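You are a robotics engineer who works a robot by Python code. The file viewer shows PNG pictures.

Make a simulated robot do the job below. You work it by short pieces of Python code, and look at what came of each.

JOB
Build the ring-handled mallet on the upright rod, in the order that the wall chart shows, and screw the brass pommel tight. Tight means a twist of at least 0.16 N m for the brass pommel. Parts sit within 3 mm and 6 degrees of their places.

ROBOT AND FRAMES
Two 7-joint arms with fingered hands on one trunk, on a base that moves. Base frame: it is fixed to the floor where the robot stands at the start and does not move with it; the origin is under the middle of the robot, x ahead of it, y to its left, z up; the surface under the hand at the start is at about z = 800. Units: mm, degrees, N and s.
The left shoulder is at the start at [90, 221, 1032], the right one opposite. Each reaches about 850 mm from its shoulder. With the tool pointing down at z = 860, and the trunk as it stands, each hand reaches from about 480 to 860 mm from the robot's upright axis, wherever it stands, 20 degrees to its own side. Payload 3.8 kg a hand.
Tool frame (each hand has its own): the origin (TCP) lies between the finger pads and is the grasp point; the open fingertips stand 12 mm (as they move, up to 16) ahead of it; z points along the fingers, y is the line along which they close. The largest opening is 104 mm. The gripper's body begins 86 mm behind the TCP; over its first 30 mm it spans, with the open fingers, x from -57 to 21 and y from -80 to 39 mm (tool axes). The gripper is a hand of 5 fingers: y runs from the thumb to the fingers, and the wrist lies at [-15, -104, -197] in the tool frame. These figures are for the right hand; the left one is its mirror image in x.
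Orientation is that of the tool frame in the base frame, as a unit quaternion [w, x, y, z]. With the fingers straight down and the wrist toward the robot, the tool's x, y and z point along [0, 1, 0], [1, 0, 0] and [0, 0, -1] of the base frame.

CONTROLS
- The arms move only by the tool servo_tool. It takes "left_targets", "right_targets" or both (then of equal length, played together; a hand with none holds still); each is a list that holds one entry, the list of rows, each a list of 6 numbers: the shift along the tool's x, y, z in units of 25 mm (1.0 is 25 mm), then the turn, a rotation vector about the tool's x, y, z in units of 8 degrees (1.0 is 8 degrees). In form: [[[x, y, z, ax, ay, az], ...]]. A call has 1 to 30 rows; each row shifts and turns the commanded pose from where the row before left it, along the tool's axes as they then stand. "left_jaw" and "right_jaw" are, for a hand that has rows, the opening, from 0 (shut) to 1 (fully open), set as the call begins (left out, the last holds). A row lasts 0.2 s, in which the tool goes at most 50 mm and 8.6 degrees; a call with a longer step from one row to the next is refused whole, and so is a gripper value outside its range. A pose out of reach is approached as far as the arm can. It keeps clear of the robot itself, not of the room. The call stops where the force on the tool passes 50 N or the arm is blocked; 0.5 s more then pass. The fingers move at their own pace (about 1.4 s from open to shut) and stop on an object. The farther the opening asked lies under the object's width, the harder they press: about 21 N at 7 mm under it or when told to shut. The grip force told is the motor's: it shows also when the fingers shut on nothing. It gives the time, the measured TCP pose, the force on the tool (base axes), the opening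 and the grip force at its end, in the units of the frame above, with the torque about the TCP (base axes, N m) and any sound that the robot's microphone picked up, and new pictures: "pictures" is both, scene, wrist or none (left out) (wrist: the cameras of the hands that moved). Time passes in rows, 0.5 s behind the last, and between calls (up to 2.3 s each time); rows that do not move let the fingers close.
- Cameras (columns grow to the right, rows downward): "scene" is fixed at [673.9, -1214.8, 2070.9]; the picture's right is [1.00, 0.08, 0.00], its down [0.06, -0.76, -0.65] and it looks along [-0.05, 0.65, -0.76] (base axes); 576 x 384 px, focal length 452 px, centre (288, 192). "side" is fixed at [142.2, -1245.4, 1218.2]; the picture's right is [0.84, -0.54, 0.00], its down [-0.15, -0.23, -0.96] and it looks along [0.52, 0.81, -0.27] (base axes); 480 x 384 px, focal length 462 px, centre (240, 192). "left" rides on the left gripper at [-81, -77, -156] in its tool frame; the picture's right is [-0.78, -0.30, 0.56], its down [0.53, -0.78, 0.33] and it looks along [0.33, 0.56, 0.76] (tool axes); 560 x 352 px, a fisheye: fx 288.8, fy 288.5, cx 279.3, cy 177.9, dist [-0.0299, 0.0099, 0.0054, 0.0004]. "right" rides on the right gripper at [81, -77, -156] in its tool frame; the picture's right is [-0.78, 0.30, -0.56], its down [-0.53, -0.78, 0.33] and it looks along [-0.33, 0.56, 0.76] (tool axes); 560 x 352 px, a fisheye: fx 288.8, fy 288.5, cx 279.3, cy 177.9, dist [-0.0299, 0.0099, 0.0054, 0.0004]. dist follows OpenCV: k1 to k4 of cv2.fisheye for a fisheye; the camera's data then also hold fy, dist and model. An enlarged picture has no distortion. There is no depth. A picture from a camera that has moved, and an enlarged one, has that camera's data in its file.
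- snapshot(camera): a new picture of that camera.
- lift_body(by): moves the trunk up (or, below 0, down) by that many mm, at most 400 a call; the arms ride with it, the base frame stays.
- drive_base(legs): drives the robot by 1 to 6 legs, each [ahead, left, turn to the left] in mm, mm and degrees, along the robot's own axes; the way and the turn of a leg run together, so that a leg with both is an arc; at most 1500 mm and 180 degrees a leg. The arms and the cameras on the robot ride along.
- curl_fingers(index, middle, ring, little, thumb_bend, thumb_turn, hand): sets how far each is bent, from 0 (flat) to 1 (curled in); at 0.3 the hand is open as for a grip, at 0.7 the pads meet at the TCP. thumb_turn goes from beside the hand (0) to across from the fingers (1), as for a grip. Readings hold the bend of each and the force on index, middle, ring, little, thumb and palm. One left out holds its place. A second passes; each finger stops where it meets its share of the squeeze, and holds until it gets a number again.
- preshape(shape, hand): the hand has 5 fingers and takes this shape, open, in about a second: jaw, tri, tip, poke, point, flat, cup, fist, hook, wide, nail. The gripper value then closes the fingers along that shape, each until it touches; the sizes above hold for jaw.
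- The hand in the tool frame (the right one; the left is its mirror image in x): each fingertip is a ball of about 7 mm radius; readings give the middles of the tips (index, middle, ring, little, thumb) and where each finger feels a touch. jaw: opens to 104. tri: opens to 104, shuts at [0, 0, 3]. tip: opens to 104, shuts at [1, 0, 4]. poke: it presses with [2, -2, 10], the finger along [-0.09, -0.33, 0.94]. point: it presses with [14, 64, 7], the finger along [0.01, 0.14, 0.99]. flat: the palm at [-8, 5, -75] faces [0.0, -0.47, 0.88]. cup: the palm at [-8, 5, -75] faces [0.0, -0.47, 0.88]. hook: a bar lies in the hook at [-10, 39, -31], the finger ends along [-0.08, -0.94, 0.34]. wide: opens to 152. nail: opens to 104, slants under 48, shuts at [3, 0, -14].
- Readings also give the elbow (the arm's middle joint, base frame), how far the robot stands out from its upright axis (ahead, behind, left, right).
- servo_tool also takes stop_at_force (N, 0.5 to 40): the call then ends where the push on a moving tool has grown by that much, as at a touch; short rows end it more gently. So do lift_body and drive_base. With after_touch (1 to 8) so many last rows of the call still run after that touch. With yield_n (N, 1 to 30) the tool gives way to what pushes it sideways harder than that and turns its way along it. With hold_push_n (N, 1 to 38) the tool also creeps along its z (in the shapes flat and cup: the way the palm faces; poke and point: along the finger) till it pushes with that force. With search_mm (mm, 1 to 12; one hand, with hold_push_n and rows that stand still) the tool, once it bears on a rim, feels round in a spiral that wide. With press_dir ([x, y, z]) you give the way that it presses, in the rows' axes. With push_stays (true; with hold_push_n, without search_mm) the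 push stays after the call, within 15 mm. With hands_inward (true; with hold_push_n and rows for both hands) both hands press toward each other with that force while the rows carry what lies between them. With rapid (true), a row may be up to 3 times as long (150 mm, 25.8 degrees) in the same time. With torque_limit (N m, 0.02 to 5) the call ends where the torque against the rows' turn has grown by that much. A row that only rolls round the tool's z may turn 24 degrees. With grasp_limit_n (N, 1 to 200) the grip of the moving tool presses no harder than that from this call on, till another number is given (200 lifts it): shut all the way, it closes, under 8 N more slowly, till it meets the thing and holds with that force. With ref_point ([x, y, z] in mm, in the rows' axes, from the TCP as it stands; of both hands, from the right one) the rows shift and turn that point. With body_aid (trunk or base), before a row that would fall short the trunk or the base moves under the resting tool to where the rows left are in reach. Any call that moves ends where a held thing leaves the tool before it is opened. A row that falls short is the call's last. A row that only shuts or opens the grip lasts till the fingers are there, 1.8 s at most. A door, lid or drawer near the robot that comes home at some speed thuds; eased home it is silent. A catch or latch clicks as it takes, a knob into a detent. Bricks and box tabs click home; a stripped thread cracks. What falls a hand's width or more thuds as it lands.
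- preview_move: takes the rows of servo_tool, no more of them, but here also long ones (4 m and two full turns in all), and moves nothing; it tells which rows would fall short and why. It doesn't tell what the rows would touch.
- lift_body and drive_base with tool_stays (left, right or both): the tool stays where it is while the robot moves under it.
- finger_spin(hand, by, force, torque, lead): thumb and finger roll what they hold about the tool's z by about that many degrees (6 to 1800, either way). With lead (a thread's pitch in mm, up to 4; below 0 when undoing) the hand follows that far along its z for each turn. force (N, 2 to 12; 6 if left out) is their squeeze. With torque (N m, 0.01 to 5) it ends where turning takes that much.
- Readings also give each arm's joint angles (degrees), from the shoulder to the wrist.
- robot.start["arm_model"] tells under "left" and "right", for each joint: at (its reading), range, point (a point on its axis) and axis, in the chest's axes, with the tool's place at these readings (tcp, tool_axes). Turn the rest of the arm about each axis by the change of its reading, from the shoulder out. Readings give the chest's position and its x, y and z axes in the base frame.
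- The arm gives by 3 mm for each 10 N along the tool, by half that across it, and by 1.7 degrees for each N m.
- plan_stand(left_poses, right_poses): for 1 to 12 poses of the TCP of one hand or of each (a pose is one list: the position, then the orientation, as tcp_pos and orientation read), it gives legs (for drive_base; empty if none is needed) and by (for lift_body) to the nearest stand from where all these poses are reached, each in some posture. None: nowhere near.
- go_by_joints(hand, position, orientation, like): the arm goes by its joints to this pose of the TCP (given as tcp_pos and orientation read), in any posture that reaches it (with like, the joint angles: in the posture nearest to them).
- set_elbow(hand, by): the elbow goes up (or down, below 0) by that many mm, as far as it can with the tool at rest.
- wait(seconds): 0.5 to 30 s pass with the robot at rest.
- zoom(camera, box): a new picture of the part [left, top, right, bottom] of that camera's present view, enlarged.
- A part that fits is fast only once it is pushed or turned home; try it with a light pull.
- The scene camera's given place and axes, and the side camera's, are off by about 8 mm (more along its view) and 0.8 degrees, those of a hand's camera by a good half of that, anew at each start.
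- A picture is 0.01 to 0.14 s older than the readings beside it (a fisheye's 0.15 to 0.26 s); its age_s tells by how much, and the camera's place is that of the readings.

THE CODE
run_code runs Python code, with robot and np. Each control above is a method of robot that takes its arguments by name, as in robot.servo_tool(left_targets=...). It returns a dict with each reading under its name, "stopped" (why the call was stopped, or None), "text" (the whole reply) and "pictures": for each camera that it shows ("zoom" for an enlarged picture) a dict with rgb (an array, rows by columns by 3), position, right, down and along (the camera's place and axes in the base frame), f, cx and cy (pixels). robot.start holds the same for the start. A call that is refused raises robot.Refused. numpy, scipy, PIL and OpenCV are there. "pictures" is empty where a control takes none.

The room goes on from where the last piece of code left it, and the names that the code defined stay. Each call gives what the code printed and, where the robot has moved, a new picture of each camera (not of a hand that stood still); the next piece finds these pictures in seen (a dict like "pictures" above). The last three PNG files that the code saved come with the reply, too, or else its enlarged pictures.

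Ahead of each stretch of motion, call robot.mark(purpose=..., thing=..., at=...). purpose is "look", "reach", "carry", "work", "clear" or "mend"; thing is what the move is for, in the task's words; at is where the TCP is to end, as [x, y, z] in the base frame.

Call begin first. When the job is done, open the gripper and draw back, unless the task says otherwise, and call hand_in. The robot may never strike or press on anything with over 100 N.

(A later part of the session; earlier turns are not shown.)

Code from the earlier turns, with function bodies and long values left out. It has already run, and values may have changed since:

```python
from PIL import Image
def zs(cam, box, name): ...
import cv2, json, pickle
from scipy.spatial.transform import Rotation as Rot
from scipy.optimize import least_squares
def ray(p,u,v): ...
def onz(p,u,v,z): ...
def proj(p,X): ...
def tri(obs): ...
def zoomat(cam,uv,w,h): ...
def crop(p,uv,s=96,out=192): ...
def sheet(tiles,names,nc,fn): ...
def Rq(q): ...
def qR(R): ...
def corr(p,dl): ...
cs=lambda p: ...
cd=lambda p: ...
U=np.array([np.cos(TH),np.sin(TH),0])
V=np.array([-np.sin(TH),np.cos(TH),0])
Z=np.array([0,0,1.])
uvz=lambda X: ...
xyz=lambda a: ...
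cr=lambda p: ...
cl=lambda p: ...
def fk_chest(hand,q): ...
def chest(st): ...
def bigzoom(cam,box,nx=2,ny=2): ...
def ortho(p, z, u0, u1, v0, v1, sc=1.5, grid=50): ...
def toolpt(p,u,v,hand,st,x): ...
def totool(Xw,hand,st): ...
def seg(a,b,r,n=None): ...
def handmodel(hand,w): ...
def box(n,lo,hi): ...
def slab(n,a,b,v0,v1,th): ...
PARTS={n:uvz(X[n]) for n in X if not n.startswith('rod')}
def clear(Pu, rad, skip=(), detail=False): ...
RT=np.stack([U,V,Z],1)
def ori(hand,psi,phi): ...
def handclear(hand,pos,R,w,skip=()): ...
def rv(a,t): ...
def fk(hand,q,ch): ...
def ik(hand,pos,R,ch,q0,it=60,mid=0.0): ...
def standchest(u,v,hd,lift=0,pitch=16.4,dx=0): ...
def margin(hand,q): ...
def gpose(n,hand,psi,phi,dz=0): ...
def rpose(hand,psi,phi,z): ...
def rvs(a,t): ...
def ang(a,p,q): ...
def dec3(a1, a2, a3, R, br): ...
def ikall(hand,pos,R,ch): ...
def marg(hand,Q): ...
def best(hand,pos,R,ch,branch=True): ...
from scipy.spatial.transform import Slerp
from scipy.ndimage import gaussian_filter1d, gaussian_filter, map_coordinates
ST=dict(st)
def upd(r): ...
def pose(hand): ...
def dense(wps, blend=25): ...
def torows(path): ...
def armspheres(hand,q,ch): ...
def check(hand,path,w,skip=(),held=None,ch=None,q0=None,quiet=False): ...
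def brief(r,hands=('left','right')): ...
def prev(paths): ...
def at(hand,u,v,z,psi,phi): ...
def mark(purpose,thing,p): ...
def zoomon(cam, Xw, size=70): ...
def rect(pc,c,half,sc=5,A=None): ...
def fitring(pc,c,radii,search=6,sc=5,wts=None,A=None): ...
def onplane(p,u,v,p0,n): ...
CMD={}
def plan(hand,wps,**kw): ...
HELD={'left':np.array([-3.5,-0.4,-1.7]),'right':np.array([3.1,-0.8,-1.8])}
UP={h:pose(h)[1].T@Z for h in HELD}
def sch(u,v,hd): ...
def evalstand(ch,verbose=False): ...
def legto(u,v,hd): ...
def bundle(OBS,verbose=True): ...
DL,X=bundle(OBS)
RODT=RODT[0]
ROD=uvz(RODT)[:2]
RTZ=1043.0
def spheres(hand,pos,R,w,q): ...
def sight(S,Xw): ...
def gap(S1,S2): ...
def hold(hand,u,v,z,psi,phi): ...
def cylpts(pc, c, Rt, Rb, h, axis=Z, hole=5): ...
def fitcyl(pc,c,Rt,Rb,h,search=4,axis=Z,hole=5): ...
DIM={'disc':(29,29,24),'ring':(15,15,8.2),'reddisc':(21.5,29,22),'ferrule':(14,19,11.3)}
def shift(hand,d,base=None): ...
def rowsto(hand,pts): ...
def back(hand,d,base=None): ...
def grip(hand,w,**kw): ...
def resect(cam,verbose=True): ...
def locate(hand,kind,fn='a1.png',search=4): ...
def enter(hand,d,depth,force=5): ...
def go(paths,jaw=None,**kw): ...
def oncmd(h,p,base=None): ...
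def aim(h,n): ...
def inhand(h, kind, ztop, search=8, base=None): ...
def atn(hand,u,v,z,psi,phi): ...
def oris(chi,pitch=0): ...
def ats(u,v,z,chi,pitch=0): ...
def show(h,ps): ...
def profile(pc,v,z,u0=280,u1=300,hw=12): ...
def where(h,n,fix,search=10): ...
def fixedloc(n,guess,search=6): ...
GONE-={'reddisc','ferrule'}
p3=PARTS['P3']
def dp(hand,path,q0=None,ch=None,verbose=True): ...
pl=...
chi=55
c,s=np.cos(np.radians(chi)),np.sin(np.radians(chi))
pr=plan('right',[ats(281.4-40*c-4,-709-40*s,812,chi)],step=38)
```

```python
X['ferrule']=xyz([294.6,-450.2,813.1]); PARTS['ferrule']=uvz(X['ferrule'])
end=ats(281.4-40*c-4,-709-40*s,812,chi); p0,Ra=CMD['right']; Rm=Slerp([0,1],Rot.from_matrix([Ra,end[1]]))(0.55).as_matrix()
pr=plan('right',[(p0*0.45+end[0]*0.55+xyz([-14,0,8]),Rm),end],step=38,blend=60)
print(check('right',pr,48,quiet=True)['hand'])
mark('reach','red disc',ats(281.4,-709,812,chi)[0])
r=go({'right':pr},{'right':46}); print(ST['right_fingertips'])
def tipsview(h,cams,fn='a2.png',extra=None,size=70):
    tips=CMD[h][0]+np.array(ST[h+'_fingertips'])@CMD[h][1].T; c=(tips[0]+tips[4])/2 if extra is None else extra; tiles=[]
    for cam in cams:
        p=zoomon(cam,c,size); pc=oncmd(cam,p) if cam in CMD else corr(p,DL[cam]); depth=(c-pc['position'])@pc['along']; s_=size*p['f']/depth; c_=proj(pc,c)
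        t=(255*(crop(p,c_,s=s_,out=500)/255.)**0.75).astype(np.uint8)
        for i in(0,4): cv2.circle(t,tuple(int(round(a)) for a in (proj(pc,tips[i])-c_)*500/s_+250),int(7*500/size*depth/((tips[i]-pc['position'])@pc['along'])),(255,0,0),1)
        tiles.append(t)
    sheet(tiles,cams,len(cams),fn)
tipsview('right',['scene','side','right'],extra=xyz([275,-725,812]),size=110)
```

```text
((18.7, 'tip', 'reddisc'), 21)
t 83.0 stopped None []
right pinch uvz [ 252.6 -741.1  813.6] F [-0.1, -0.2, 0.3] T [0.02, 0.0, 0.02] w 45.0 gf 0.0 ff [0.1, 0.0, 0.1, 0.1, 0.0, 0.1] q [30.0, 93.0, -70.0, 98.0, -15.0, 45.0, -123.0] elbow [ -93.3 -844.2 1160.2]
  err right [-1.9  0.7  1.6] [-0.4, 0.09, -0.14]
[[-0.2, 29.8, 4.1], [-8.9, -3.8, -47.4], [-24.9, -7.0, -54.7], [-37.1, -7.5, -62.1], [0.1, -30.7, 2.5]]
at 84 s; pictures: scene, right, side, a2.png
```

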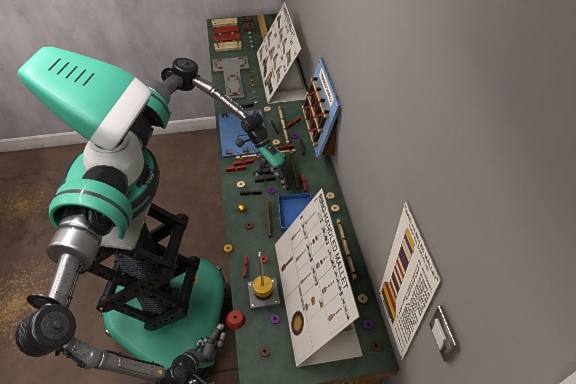

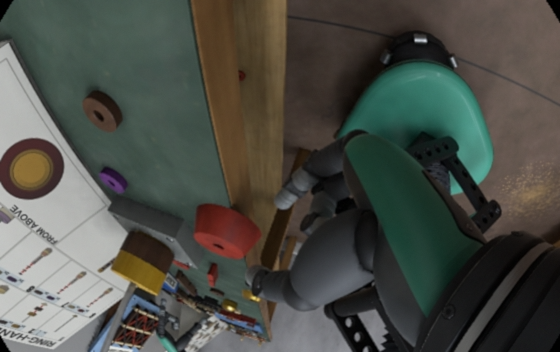

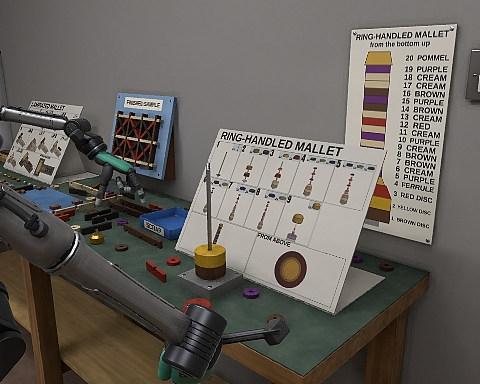

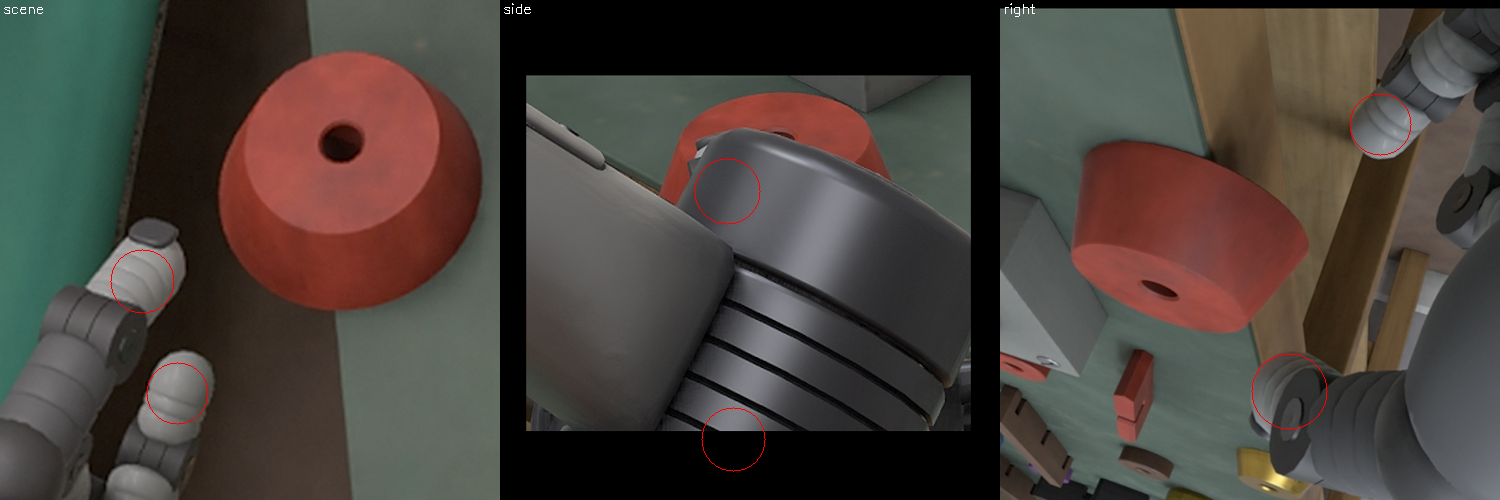

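```python
def offset_side(h,n,tippx,extra,size):
    Rt,Rb,hh=DIM[n]; tiles=[]
    pc=corr(zoomon('scene',X[n]-Z*hh*.6,2*Rb+36),DL['scene']); cuv,s_,vis=fitcyl(pc,X[n],Rt,Rb,hh,3); Xn=onz(pc,*cuv,X[n][2]); tiles.append(vis); print(n,'scene',uvz(Xn),round(s_,2))
    ph=oncmd(h,zoomon(h,X[n]-Z*hh*.6,2*Rb+46)); cuv,s_,vis=fitcyl(ph,X[n],Rt,Rb,hh,7); o,d=ray(ph,*cuv); tiles.append(vis); print('hand score',round(s_,2))
    tips=CMD[h][0]+np.array(ST[h+'_fingertips'])@CMD[h][1].T
    p=zoomon('scene',extra,size); pc=corr(p,DL['scene']); depth=(extra-pc['position'])@pc['along']; s_=size*p['f']/depth; c_=proj(pc,extra)
    rs=[(tips[i],)+ray(pc,*(c_+(np.array(px)-250)*s_/500)) for i,px in tippx.items()]
    f=lambda dl:np.concatenate([np.cross(Xn-o-dl,d)/0.5]+[np.cross(t+dl-oo,dd)/0.7 for t,oo,dd in rs])
    S=least_squares(f,np.zeros(3)); print('true - commanded',uvz(S.x),'res',np.round(np.abs(S.fun).max(),1)); sheet(tiles,['scene',h],2,'a1.png'); return uvz(S.x),uvz(Xn)
dl,xr=offset_side('right','reddisc',{4:(152,267),0:(183,381)},xyz([275,-725,812]),110)
```

```text
reddisc scene [ 297.5 -708.8  823.8] 0.78
hand score 0.64
true - commanded [2.2 1.8 1.8] res 0.6
at 88 s; pictures: a1.png
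```

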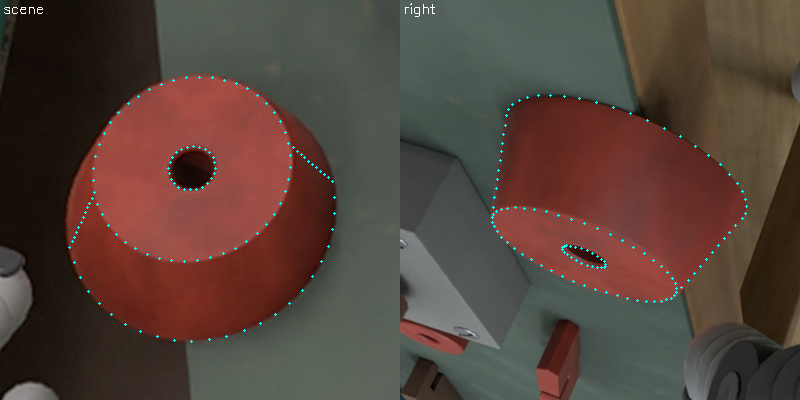

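```python
pr=plan('right',[ats(xr[0]-16.2-dl[0],xr[1]-dl[1],813.2-dl[2],chi)],n=5)
mark('reach','red disc',pr[-1][0])
r=go({'right':pr})
grip('right',0,grasp_limit_n=12); print(ST['right_fingertips'],ST.get('right_touch'))
tipsview('right',['scene','right'],extra=xyz([290,-709,812]),size=80)
```

```text
t 89.0 stopped None []
right pinch uvz [ 278.  -712.3  812.6] F [-0.2, -0.3, 0.0] T [0.03, -0.03, -0.02] w 45.0 gf 0.0 ff [0.0, 0.0, 0.0, 0.1, 0.1, 0.0] q [31.0, 90.0, -68.0, 101.0, -21.0, 40.0, -116.0] elbow [ -83.5 -843.6 1150.2]
  err right [-1.1 -1.7  1.2] [-0.44, 0.02, -0.06]
t 91.0 stopped None []
right pinch uvz [ 277.8 -712.4  812.4] F [0.6, 0.0, 0.4] T [0.03, 0.0, -0.03] w 15.8 gf 12.3 ff [11.5, 0.0, 0.0, 0.0, 11.2, 0.1] q [31.0, 90.0, -68.0, 101.0, -21.0, 40.0, -116.0] elbow [ -83.5 -843.6 1150.2]
[[1.1, 13.1, 3.5], [-9.2, -2.6, -52.2], [-24.7, -7.2, -60.1], [-36.3, -6.9, -66.9], [-0.4, -18.1, 2.9]] [[1.3, 8.8, 4.4], None, None, None, [0.1, -13.0, 3.0]]
at 91 s; pictures: scene, right, side, a2.png
```

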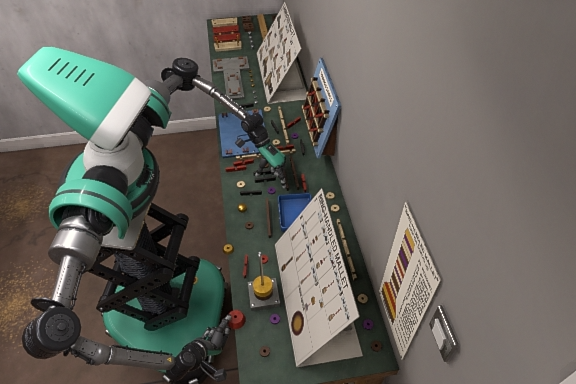

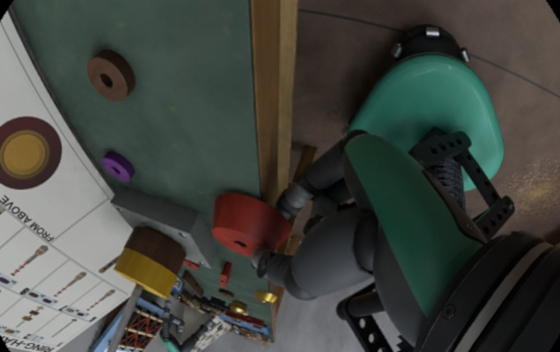

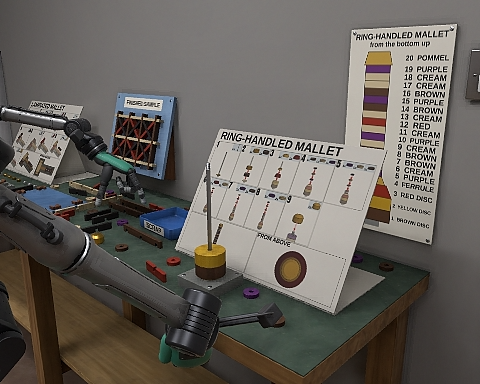

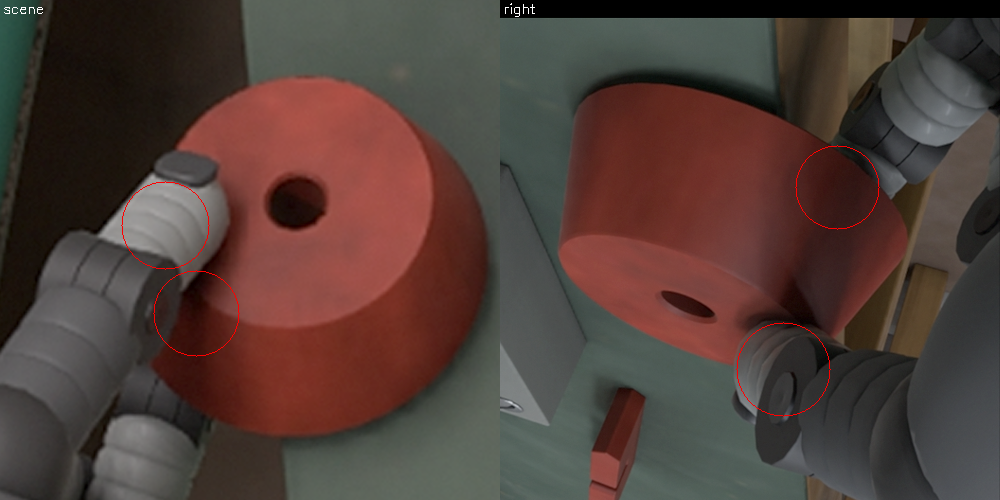

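```python
from scipy.optimize import minimize
def fitpose(pcs,c0,dims,ax0=Z,hole=5,free_tilt=True):
    Rt,Rb,h=dims; G_=[]
    for pc in pcs:
        pxmm=np.linalg.norm(proj(pc,c0+pc['right'])-proj(pc,c0)); f=np.log(pc['rgb'].astype(float)+12); lv=[]
        for mm in(0.7,0.35,0.18):
            sg=max(0.8,mm*pxmm); lv.append((sg,[gaussian_filter(f[...,k],sg,order=(0,1)) for k in range(3)],[gaussian_filter(f[...,k],sg,order=(1,0)) for k in range(3)]))
        G_.append(lv)
    def un(x):
        ax=Rot.from_rotvec(np.radians(x[3]*U+x[4]*V)*(1 if free_tilt else 0)).apply(ax0); return c0+xyz(x[:3])+(ax-ax0)*h/2,ax
    def sco(x,l,each=False):
        c,ax=un(x); out=[]
        for pc,lv in zip(pcs,G_):
            sg,gx,gy=lv[l]; P,T=cylpts(pc,c,Rt,Rb,h,ax,hole); uv=proj(pc,P); t=proj(pc,P+0.1*T)-uv; t/=np.linalg.norm(t,axis=1)[:,None]; co=[uv[:,1],uv[:,0]]
            g=np.sqrt(sum((-map_coordinates(gx[k],co,order=1)*t[:,1]+map_coordinates(gy[k],co,order=1)*t[:,0])**2 for k in range(3))); out.append(np.tanh(g*sg/0.16).mean())
        return out if each else -sum(out)
    rng=np.random.default_rng(0); cand=[np.zeros(5)]+[rng.uniform(-1,1,5)*[3,3,3,5,5] for _ in range(250)]; cand.sort(key=lambda x:sco(x,0)); fin=[]
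    for x in cand[:3]:
        for l,st_ in enumerate((1.,.5,.25)):
            x=minimize(sco,x,args=(l,),method='Nelder-Mead',options=dict(initial_simplex=np.vstack([x,x+np.diag([1,1,1,2,2])*st_]),xatol=.03,fatol=1e-4,maxfev=250)).x
        fin.append((sco(x,2),x))
    x=min(fin,key=lambda a:a[0])[1]; c,ax=un(x); tiles=[]
    for pc in pcs:
        pxmm=np.linalg.norm(proj(pc,c+pc['right'])-proj(pc,c)); size=(2*max(Rt,Rb)+28)*pxmm; cc=proj(pc,c-ax*h*.7); vis=(255*(crop(pc,cc,s=size,out=400)/255.)**0.8).astype(np.uint8)
        for a in proj(pc,cylpts(pc,c,Rt,Rb,h,ax,hole)[0]): cv2.circle(vis,tuple(int(round(z)) for z in (a-cc)*400/size+200),1,(0,255,255),-1)
        tiles.append(vis)
    return c,ax,np.round(sco(x,2,True),2).tolist(),tiles
GONE.add('reddisc')
mark('carry','red disc',RODT+[0,0,30])
r=go({'right':rowsto('right',[shift('right',d) for d in([-0.3,0,4],[-1,0,12],[-1.5,0,22])])}); print(ST['right_fingertips'],ST.get('right_touch'))
guess=xyz([xr[0]-1.5,xr[1],823.8+23]); sh=xyz(dl)
ph=oncmd('right',zoomon('right',guess-13*Z,104)); ph['position']=ph['position']+sh
pcs=[corr(zoomon('scene',guess-13*Z,94),DL['scene']),ph,corr(zoomon('side',guess-13*Z,94),DL['side'])]
c_,ax,sc_,tiles=fitpose(pcs[:2],guess,DIM['reddisc']); print(uvz(c_),np.round(np.degrees(ax@RT),1).tolist(),sc_); sheet(tiles,['scene','hand'],2,'a1.png')
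HELD['right']=CMD['right'][1].T@(c_-sh-CMD['right'][0]); UP['right']=CMD['right'][1].T@ax; print(HELD['right'],np.round(UP['right'],3).tolist())
```

```text
t 92.7 stopped None []
right pinch uvz [ 276.9 -711.   834.9] F [-0.8, 0.8, 0.4] T [-0.02, 0.01, 0.0] w 15.4 gf 12.4 ff [11.4, 0.0, 0.0, 0.0, 11.1, 0.0] q [31.0, 93.0, -68.0, 104.0, -21.0, 41.0, -114.0] elbow [ -88.4 -842.3 1163.7]
  err right [-0.7 -0.4  1.5] [-0.58, 0.09, 0.1]
[[1.1, 13.1, 3.5], [-7.3, -1.6, -58.9], [-25.4, -5.4, -64.3], [-36.8, -5.4, -69.5], [-0.4, -18.1, 2.9]] [[1.4, 8.7, 4.3], None, None, None, [0.4, -13.4, 2.3]]
[ 297.  -708.7  848.3] [1.8, 0.2, 57.3] [0.67, 0.55]
[ 14.1 -13.1  13.9] [0.024, -0.999, 0.021]
at 93 s; pictures: scene, right, side, a1.png
```

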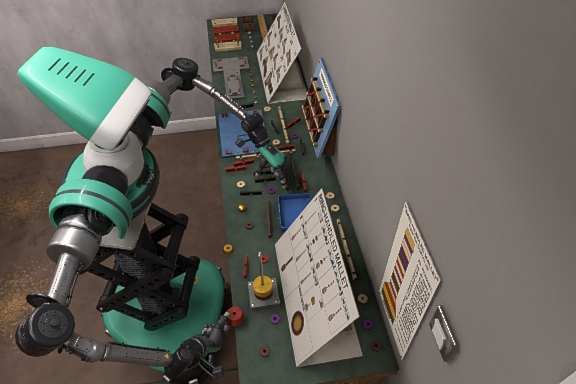

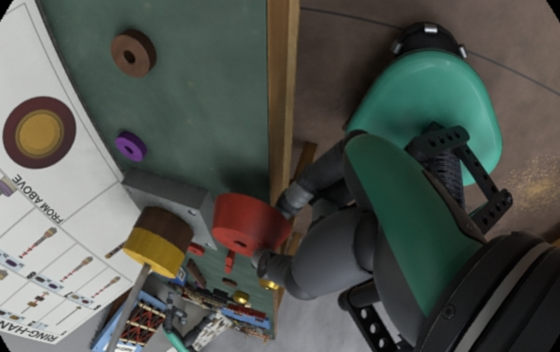

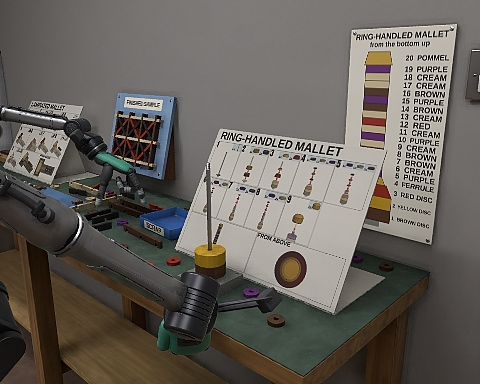

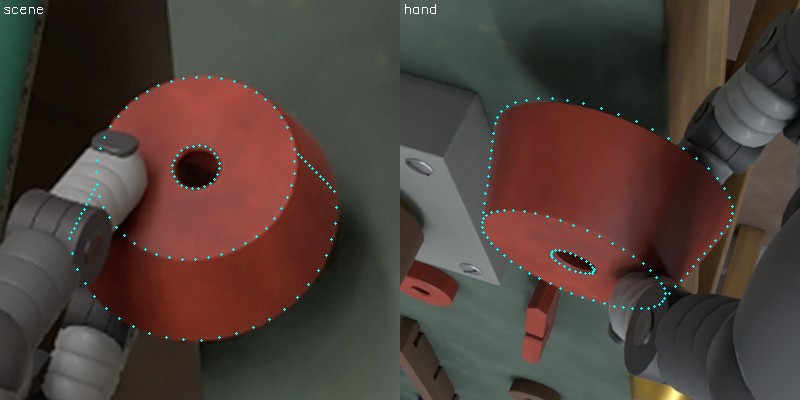

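```python
def level(h,R):
    a=R@UP[h]; ax=np.cross(a,Z); n=np.linalg.norm(ax); return (rv(ax/n,np.arcsin(n)) if n>1e-9 else np.eye(3))@R
def holdR(h,u,v,z,R): R=level(h,R); return xyz([u,v,z])-R@HELD[h],R
BI=np.array([2.2,1.8,1.8])
pr=plan('right',[holdR('right',318,-695,1000,oris(56)),holdR('right',352,-668,1095,oris(58)),holdR('right',ROD[0]-BI[0]-4,ROD[1]-BI[1]-3,1098,oris(58)),holdR('right',ROD[0]-BI[0],ROD[1]-BI[1],RTZ+22+20-BI[2],oris(58))+(0.5,)],step=34,blend=18)
check('right',pr,22); dp('right',pr)
print([np.round(uvz(p+R@HELD['right'])-[*ROD,RTZ+22]).tolist() for p,R in pr[5:]])
mark('carry','red disc',pr[-1][0])
r=go({'right':pr})
def locate2(h,kind,bias,cams=('scene','side'),fn='a1.png'):
    Rt,Rb,hh=DIM[kind]; guess=CMD[h][0]+CMD[h][1]@HELD[h]+xyz(bias); ax=CMD[h][1]@UP[h]; obs={};tiles=[]
    for cam in cams:
        p=zoomon(cam,guess-hh*.6*Z,2*Rb+40); pc=resect(cam)(p) if cam in CMD else corr(p,DL[cam])
        cuv,s_,vis=fitcyl(pc,guess,Rt,Rb,hh,5,axis=ax); obs[cam]=(pc,*cuv); tiles.append(vis); print(cam,round(s_,2),'at assumed height',uvz(onz(pc,*cuv,guess[2])-RODT))
    sheet(tiles,list(cams),len(cams),fn); return obs
ob=locate2('right','reddisc',BI,('scene','side','right'))
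for k in [('scene','side'),('scene','right')]:
    Xk,e=tri([ob[a] for a in k]); print(k,uvz(Xk-RODT),e)
```

```text
right 12 rows {'hand': ((9.0, 'tip', 'rod'), 12), 'arm': (175, 'table', 1), 'margin': [38, 35, 32, 29, 27, 26, 25, 25, 26, 27, 27, 28], 'q': [9.0, 95.0, -5.0, 116.0, -39.0, 52.0, -66.0]}
cost 837 max step 10 min margin 25 min|q6| 41 end [0, 116, -8, 116, -9, 44, -90]
[[-75.0, -55.0, -82.0], [-68.0, -49.0, -52.0], [-58.0, -41.0, -23.0], [-47.0, -33.0, 6.0], [-33.0, -22.0, 29.0], [-10.0, -7.0, 31.0], [-3.0, -3.0, 23.0], [-2.0, -2.0, 18.0]]
t 96.2 stopped None []
right pinch uvz [ 371.1 -643.2 1071.4] F [0.1, -0.1, 0.0] T [0.0, -0.02, -0.01] w 15.8 gf 11.8 ff [12.3, 0.0, 0.0, 0.0, 12.1, 0.0] q [35.0, 92.0, -28.0, 117.0, -44.0, 54.0, -62.0] elbow [ -80.2 -844.1 1174.8]
  err right [-0.7  1.3  1.8] [-0.3, -0.04, -0.18]
scene 0.57 at assumed height [ 0.4 -0.1 42. ]
side 0.35 at assumed height [-12.5 -19.5  42. ]
resect right [] shift [0. 0. 0.] [0.0, 0.0, 0.0] rms None
right 0.54 at assumed height [ -2.7 -10.9  42. ]
('scene', 'side') [ 1.9 -0.8 39.3] [2.6, 2.6]
('scene', 'right') [ 0.4  3.4 37. ] [0.1, 0.1]
at 101 s; pictures: scene, right, side, a1.png
```

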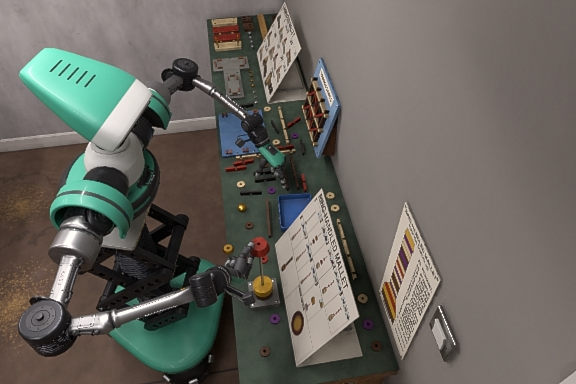

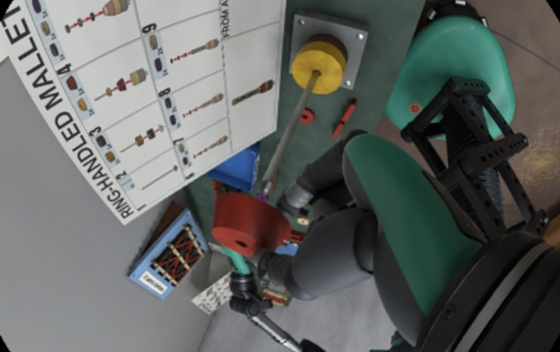

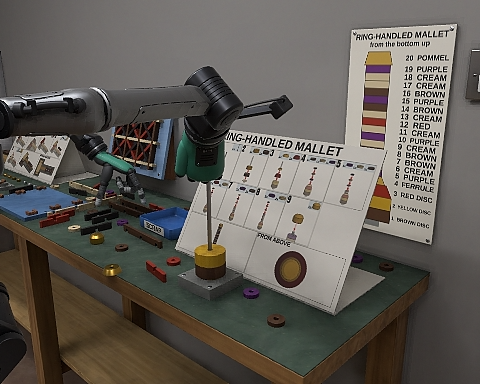

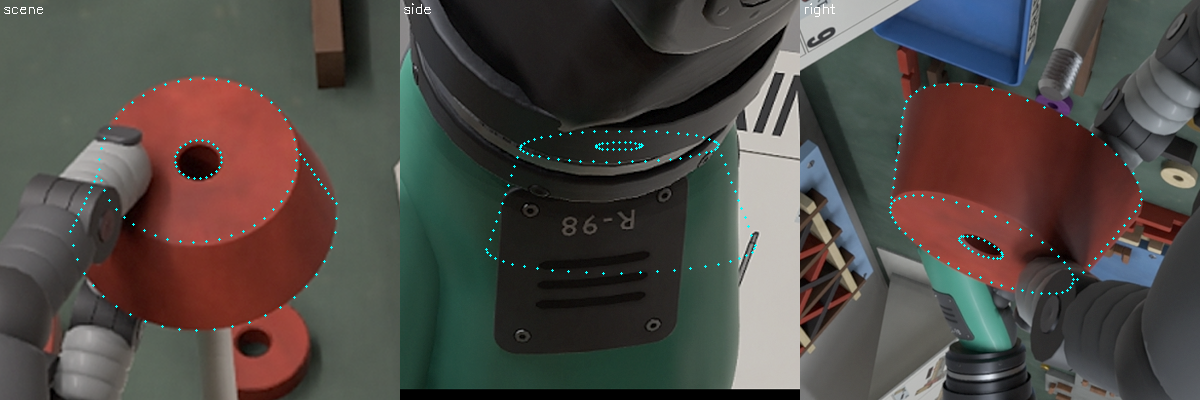

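```python
def rodtip(h,bias):
    p=oncmd(h,zoomon(h,RODT-xyz(bias),30)); p['position']=p['position']+xyz(bias)
    depth=(RODT-p['position'])@p['along']; s_=24*p['f']/depth; c_=proj(p,RODT); t=(255*(crop(p,c_,s=s_,out=600)/255.)**0.8).astype(np.uint8)
    a=np.linspace(0,2*np.pi,24,endpoint=False)
    for zz,rr in [(0,3.1),(-1.2,3.8)]:
        for uv in proj(p,RODT+np.stack([rr*np.cos(a),rr*np.sin(a),zz+0*a],1)): cv2.circle(t,tuple(int(round(z)) for z in (uv-c_)*600/s_+300),1,(255,0,0),-1)
    Image.fromarray(t).save('a2.png'); return p,c_,s_
RTp=rodtip('right',BI)
guess=CMD['right'][0]+CMD['right'][1]@HELD['right']+xyz(BI)
ph=oncmd('right',zoomon('right',guess-13*Z,104)); ph['position']=ph['position']+xyz(BI); psc=corr(zoomon('scene',guess-13*Z,94),DL['scene'])
c_,ax,sc_,tiles=fitpose([psc,ph],guess,DIM['reddisc']); print(uvz(c_-RODT),np.round(np.degrees(ax@RT),1).tolist(),sc_); sheet(tiles,['scene','hand'],2,'a1.png')
```

```text
[ 0.6  0.9 40.9] [1.7, -2.6, 57.2] [0.67, 0.66]
at 104 s; pictures: a2.png, a1.png
```

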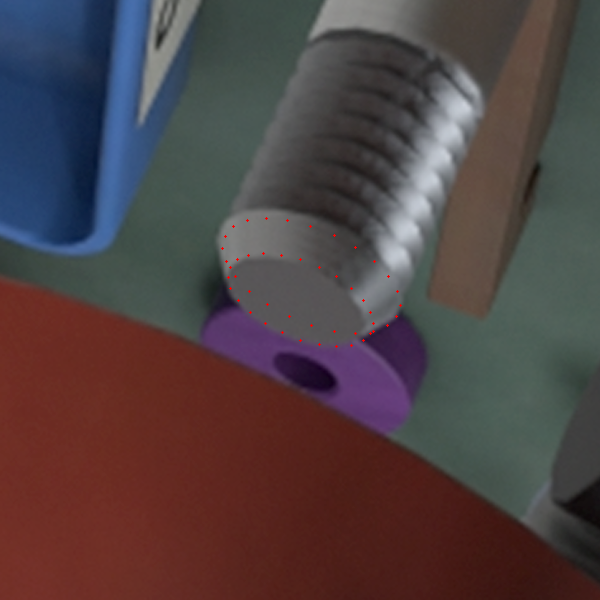

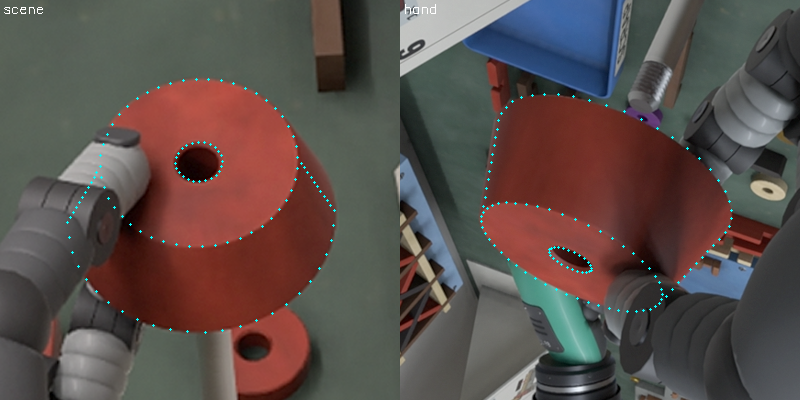

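```python
HELD['right']=CMD['right'][1].T@(c_-xyz(BI)-CMD['right'][0]); UP['right']=CMD['right'][1].T@ax
Rr=CMD['right'][1]
pth=rowsto('right',[holdR('right',ROD[0]-BI[0],ROD[1]-BI[1],RTZ+22+z-BI[2],Rr) for z in(14,9,4,-1,-6,-11,-16,-21,-26)])
mark('carry','red disc',pth[-1][0]-[0,0,110])
r=go({'right':pth},stop_at_force=5)
guess=CMD['right'][0]+CMD['right'][1]@HELD['right']+xyz(BI)
def posefit(h,kind,bias,cams=('scene',),fn='a1.png'):
    Rt,Rb,hh=DIM[kind]; guess=CMD[h][0]+CMD[h][1]@HELD[h]+xyz(bias)
    ph=oncmd(h,zoomon(h,guess-hh*.6*Z,2*Rb+46)); ph['position']=ph['position']+xyz(bias); pcs=[corr(zoomon(c,guess-hh*.6*Z,2*Rb+36),DL[c]) for c in cams]+[ph]
    c_,ax,sc_,tiles=fitpose(pcs,guess,DIM[kind],ax0=CMD[h][1]@UP[h]); print('top - rod tip',uvz(c_-RODT),'tilt',np.round(np.degrees(ax@RT),1).tolist()[:2],sc_); sheet(tiles,list(cams)+[h],len(tiles),fn); return c_,ax
c_,ax=posefit('right','reddisc',BI)
```

```text
t 106.4 stopped stopped in row 9 (right hand): the force on the tool changed by as much as was asked; the commanded pose now lies on the row's line, as far along as the tool got []
right pinch uvz [ 371.  -645.5 1037.5] F [-0.6, 0.3, 0.4] T [-0.02, 0.03, 0.0] w 14.9 gf 12.4 ff [11.0, 0.1, 0.0, 0.0, 10.9, 0.0] q [32.0, 92.0, -31.0, 118.0, -46.0, 49.0, -67.0] elbow [ -81.1 -842.3 1173.7]
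  err right [-0.5  0.5 13.3] [-0.49, -0.15, -0.09]
top - rod tip [-1.7 -0.7 14.1] tilt [-8.4, 3.1] [0.7, 0.62]
at 107 s; pictures: scene, right, side, a1.png
```

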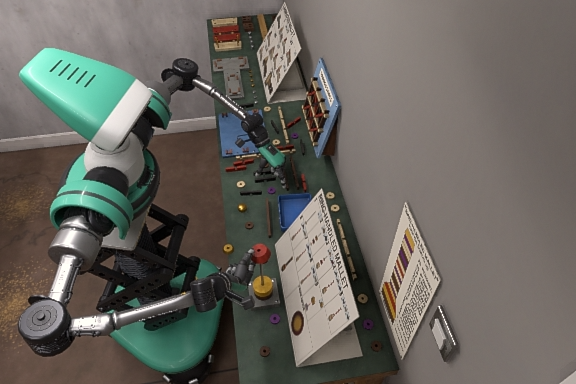

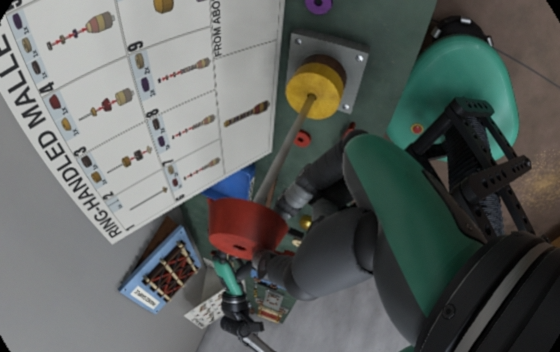

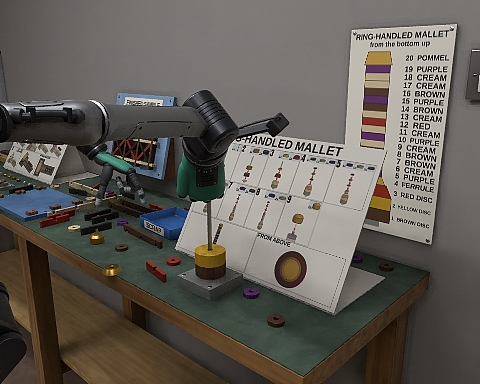

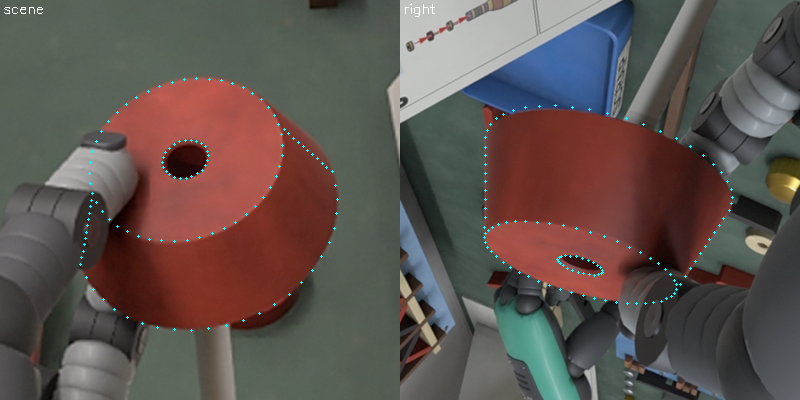

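```python
HELD['right']=CMD['right'][1].T@(c_-xyz(BI)-CMD['right'][0]); UP['right']=CMD['right'][1].T@ax; print(HELD['right'],ST['right_fingertips'],ST.get('right_touch'))
end=holdR('right',ROD[0]-BI[0]-0.2,ROD[1]-BI[1],RTZ+15-BI[2],CMD['right'][1])
pth=plan('right',[end],n=4)
r=go({'right':pth})
c_,ax=posefit('right','reddisc',BI)
```

```text
[ 13.3 -16.9  13.5] [[1.5, 12.0, 4.4], [-7.3, -1.6, -58.9], [-25.1, -4.0, -67.0], [-36.8, -5.4, -69.5], [0.0, -18.7, 2.8]] [[0.4, 7.7, 4.0], None, None, None, [0.8, -13.6, 4.1]]
t 110.1 stopped None []
right pinch uvz [ 370.3 -644.3 1041.2] F [0.3, 0.2, -0.7] T [-0.01, 0.02, -0.04] w 15.6 gf 11.5 ff [12.3, 0.1, 0.2, 0.0, 11.9, 0.1] q [35.0, 87.0, -28.0, 114.0, -50.0, 60.0, -55.0] elbow [ -66.7 -844.8 1150.7]
  err right [-0.3  0.1  0.5] [-0.34, 0.12, -0.39]
top - rod tip [ 1.5 -1.8 12. ] tilt [5.3, -4.9] [0.65, 0.63]
at 111 s; pictures: scene, right, side, a1.png
```

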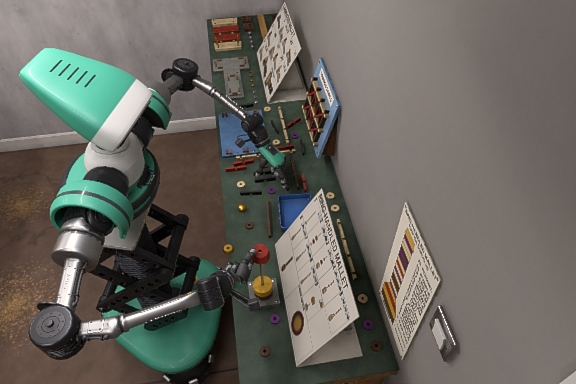

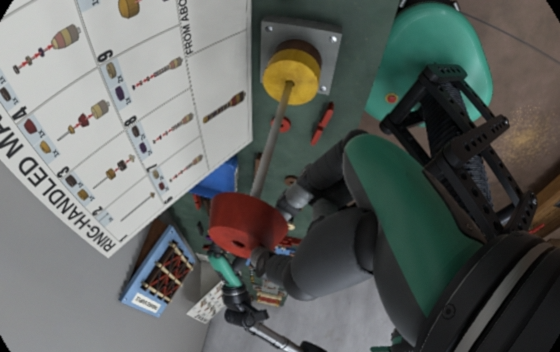

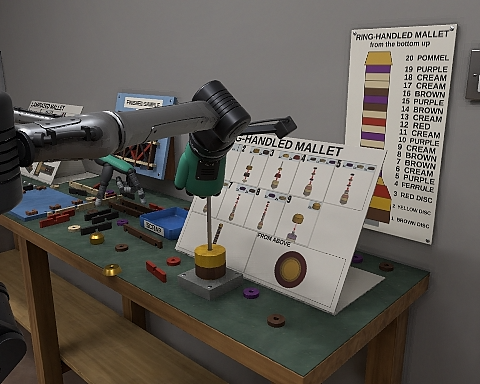

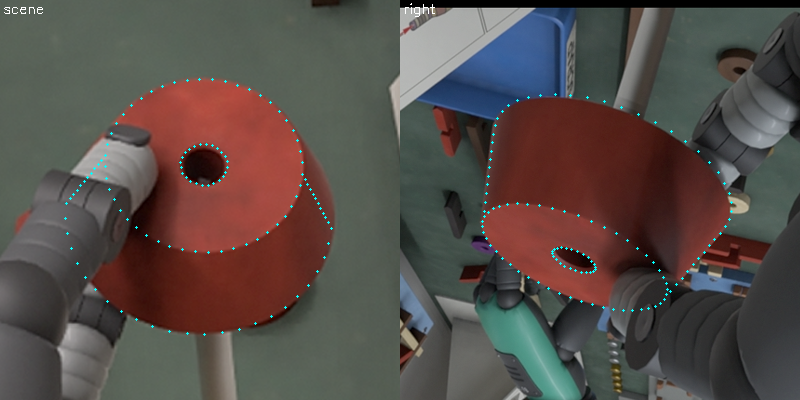

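```python
HELD['right']=CMD['right'][1].T@(c_-xyz(BI)-CMD['right'][0]); UP['right']=CMD['right'][1].T@ax; print(HELD['right'])
Rr=CMD['right'][1]
e0=holdR('right',ROD[0]-BI[0],ROD[1]-BI[1],RTZ+13-BI[2],Rr)
pth=plan('right',[e0],n=3)+[holdR('right',ROD[0]-BI[0],ROD[1]-BI[1],RTZ+z-BI[2],Rr) for z in(10,6,2,-3,-8,-13)]
r=go({'right':pth},stop_at_force=4)
c_,ax=posefit('right','reddisc',BI)
```

```text
[ 16.  -14.1  13. ]
t 114.3 stopped stopped in row 6 (right hand): the force on the tool changed by as much as was asked; the commanded pose now lies on the row's line, as far along as the tool got []
right pinch uvz [ 370.5 -644.2 1037.5] F [0.8, -0.8, -1.1] T [-0.02, 0.03, -0.03] w 16.0 gf 12.0 ff [11.9, 0.0, 0.0, 0.0, 11.9, 0.1] q [33.0, 91.0, -29.0, 118.0, -51.0, 54.0, -60.0] elbow [ -79.3 -845.6 1165.6]
  err right [ 0.2 -0.4 23.5] [-0.26, 0.11, -0.22]
top - rod tip [-2.2  0.4 12.5] tilt [-4.6, 2.6] [0.72, 0.61]
at 115 s; pictures: scene, right, side, a1.png
```

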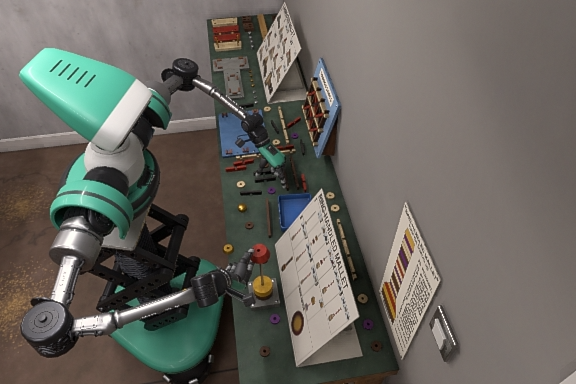

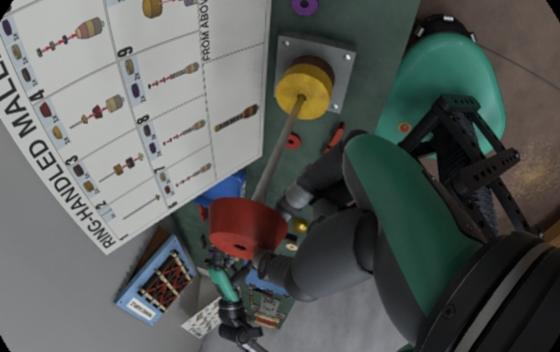

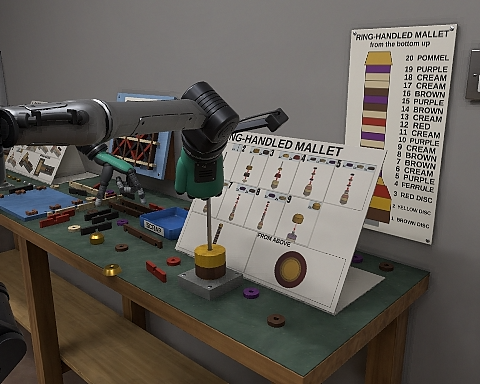

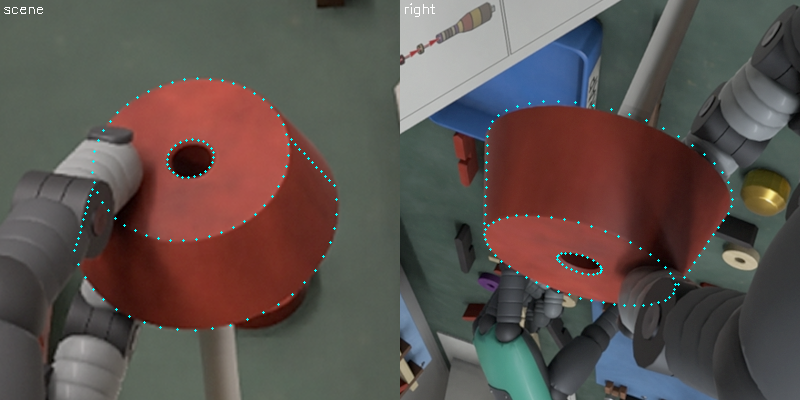

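```python
pth=rowsto('right',[shift('right',d) for d in([-1,0,-0.3],[-2.2,0,-0.6],[-1.5,1.6,-0.9],[-0.7,0,-1.2],[-1.5,-1.6,-1.5],[-1.2,0,-2],[-1.2,0,-5],[-1.2,0,-9],[-1.2,0,-14],[-1.2,0,-19])])
mark('work','red disc',pth[-1][0])
r=go({'right':pth},stop_at_force=4)
c_,ax=posefit('right','reddisc',BI)
```

```text
t 117.3 stopped None []
right pinch uvz [ 368.7 -643.8 1018. ] F [-0.4, 0.2, -0.6] T [-0.02, 0.03, -0.01] w 15.3 gf 12.0 ff [12.4, 0.0, 0.1, 0.0, 12.1, 0.0] q [32.0, 90.0, -30.0, 118.0, -52.0, 51.0, -62.0] elbow [ -77.7 -843.6 1165.5]
  err right [-0.4 -0.  -0.5] [-0.26, 0.11, -0.22]
top - rod tip [-1.6  0.2 -7.8] tilt [-1.9, 1.6] [0.67, 0.6]
at 118 s; pictures: scene, right, side, a1.png
```

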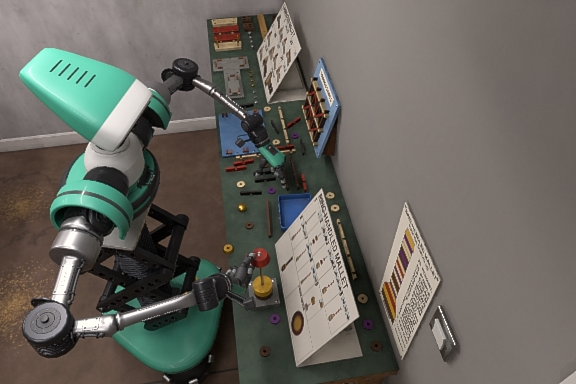

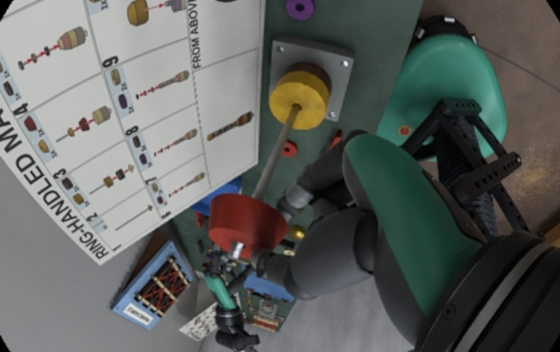

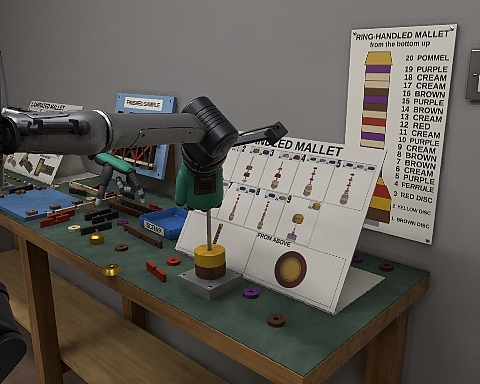

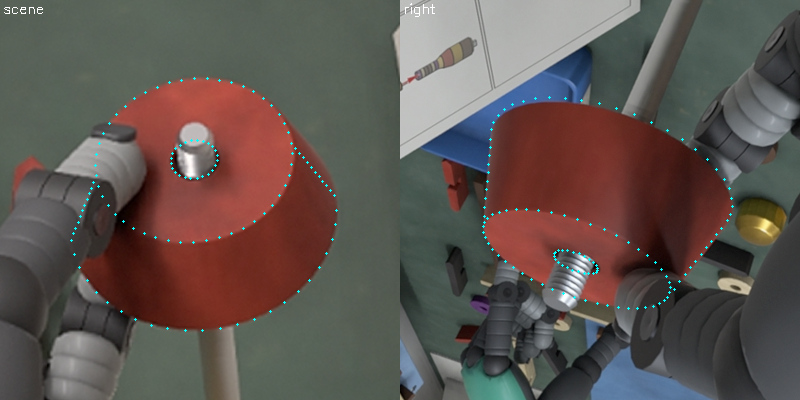

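```python
for dz in(95,100,105,110,115): print(dz,handclear('right',*shift('right',[0.6,-0.5,-dz]),30,('rod',)))
pth=plan('right',[shift('right',[0.6,-0.5,-105])],step=14)
mark('carry','red disc',pth[-1][0])
r=go({'right':pth},stop_at_force=6)
c_,ax=posefit('right','reddisc',BI)
```

```text
95 (12.6, 'idx', 'stack')
100 (7.9, 'idx', 'stack')
105 (3.4, 'idx', 'stack')
110 (-0.5, 'idx', 'stack')
115 (-4.7, 'tip', 'stack')
t 122.5 stopped None []
right pinch uvz [ 370.2 -644.3  913.3] F [0.6, 0.8, 0.0] T [0.01, 0.02, -0.01] w 15.7 gf 11.4 ff [12.0, 0.0, 0.0, 0.1, 12.3, 0.0] q [24.0, 83.0, -37.0, 112.0, -58.0, 45.0, -71.0] elbow [ -65.  -842.5 1121.1]
  err right [ 0.5 -0.  -0.2] [-0.22, -0.0, -0.31]
top - rod tip [  -1.6   -0.7 -112.3] tilt [-2.8, 1.5] [0.62, 0.55]
at 123 s; pictures: scene, right, side, a1.png
```

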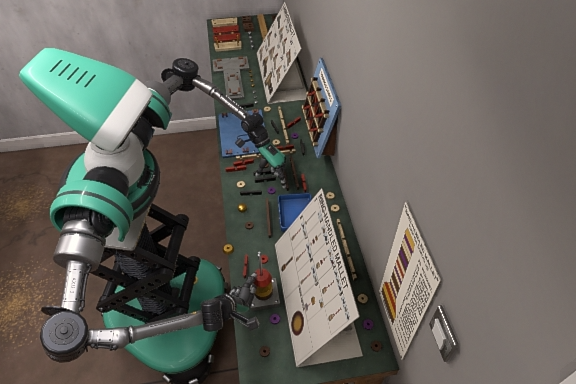

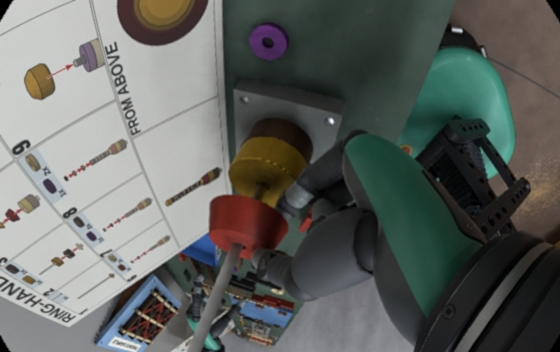

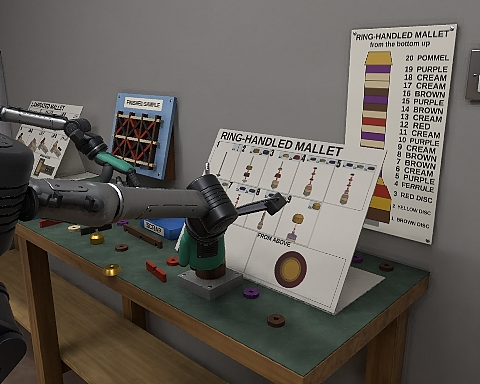

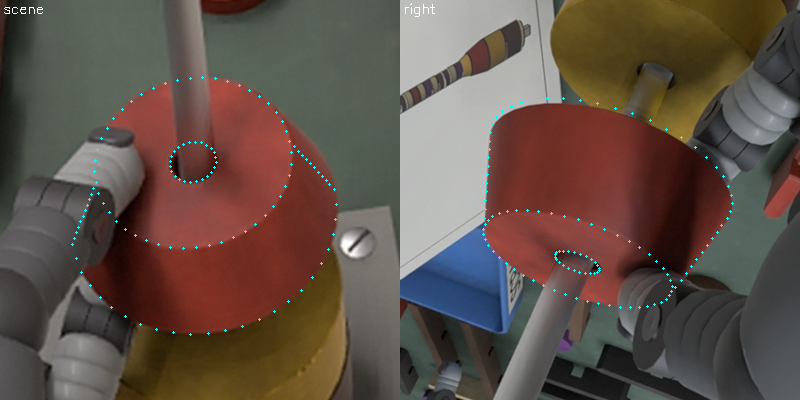

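```python
chi=62; c,s=np.cos(np.radians(chi)),np.sin(np.radians(chi)); fe=PARTS['ferrule']
p1=shift('right',[-26,-14,0]); 
pr=plan('right',[p1+(0.3,),ats(280,-610,895,60),ats(282-36*c-4-BI[0],fe[1]-36*s-BI[1],807.9-BI[2],chi)+(0.8,)],step=36,blend=20)
PARTS['stack'][2]=875; check('right',pr,32,('rod',)); dp('right',pr); prev({'right':pr})
mark('clear','red disc',p1[0])
grip('right',30)
mark('reach','ferrule',pr[-1][0])
r=go({'right':pr},{'right':33}); print(ST['right_fingertips'])
PARTS['stack'][2]=897
ex=xyz([275,-462,807])
tipsview('right',['scene','side','right'],extra=ex,size=80)
p=zoomon('side',X['rodbase']+40*Z,130); Image.fromarray(p['rgb']).save('a3.png')
```

```text
right 13 rows {'hand': ((4.2, 'idx', 'stack'), 1), 'arm': (148, 'table', 13), 'margin': [31, 30, 30, 28, 23, 19, 17, 16, 15, 15, 15, 16, 16], 'q': [-8.0, 70.0, -32.0, 128.0, -89.0, 28.0, -61.0]}
cost 1770 max step 13 min margin 15 min|q6| 46 end [-25, 45, -8, 128, -102, 52, -65]
preview: every row is in reach
right fingertips at the last pose, as now bent (base frame): [[371.0, -406.0, 792.0], [347.0, -465.0, 807.0], [329.0, -468.0, 809.0], [316.0, -469.0, 811.0], [370.0, -407.0, 823.0]]
t 126.6 stopped None []
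right pinch uvz [ 369.7 -644.2  913.3] F [-0.2, 0.3, -0.1] T [-0.03, 0.0, 0.03] w 29.3 gf 0.0 ff [0.1, 0.0, 0.0, 0.0, 0.0, 0.1] q [24.0, 83.0, -37.0, 112.0, -57.0, 45.0, -71.0] elbow [ -63.8 -839.5 1122.8]
t 129.8 stopped None []
right pinch uvz [ 259.7 -484.6  805.3] F [0.0, 0.5, -0.2] T [0.0, -0.01, 0.04] w 29.3 gf 0.2 ff [0.0, 0.0, 0.0, 0.0, 0.0, 0.0] q [12.0, 76.0, -55.0, 128.0, -86.0, 20.0, -60.0] elbow [ -77.5 -830.7 1070.8]
  err right [ 0.8 -0.8 -0.8] [-0.62, -0.02, -0.42]
[[-0.5, 23.9, 5.2], [-9.4, -3.7, -46.6], [-25.3, -7.9, -55.7], [-36.7, -8.2, -61.6], [0.2, -23.4, 2.9]]
at 131 s; pictures: scene, right, side, a2.png, a3.png
```

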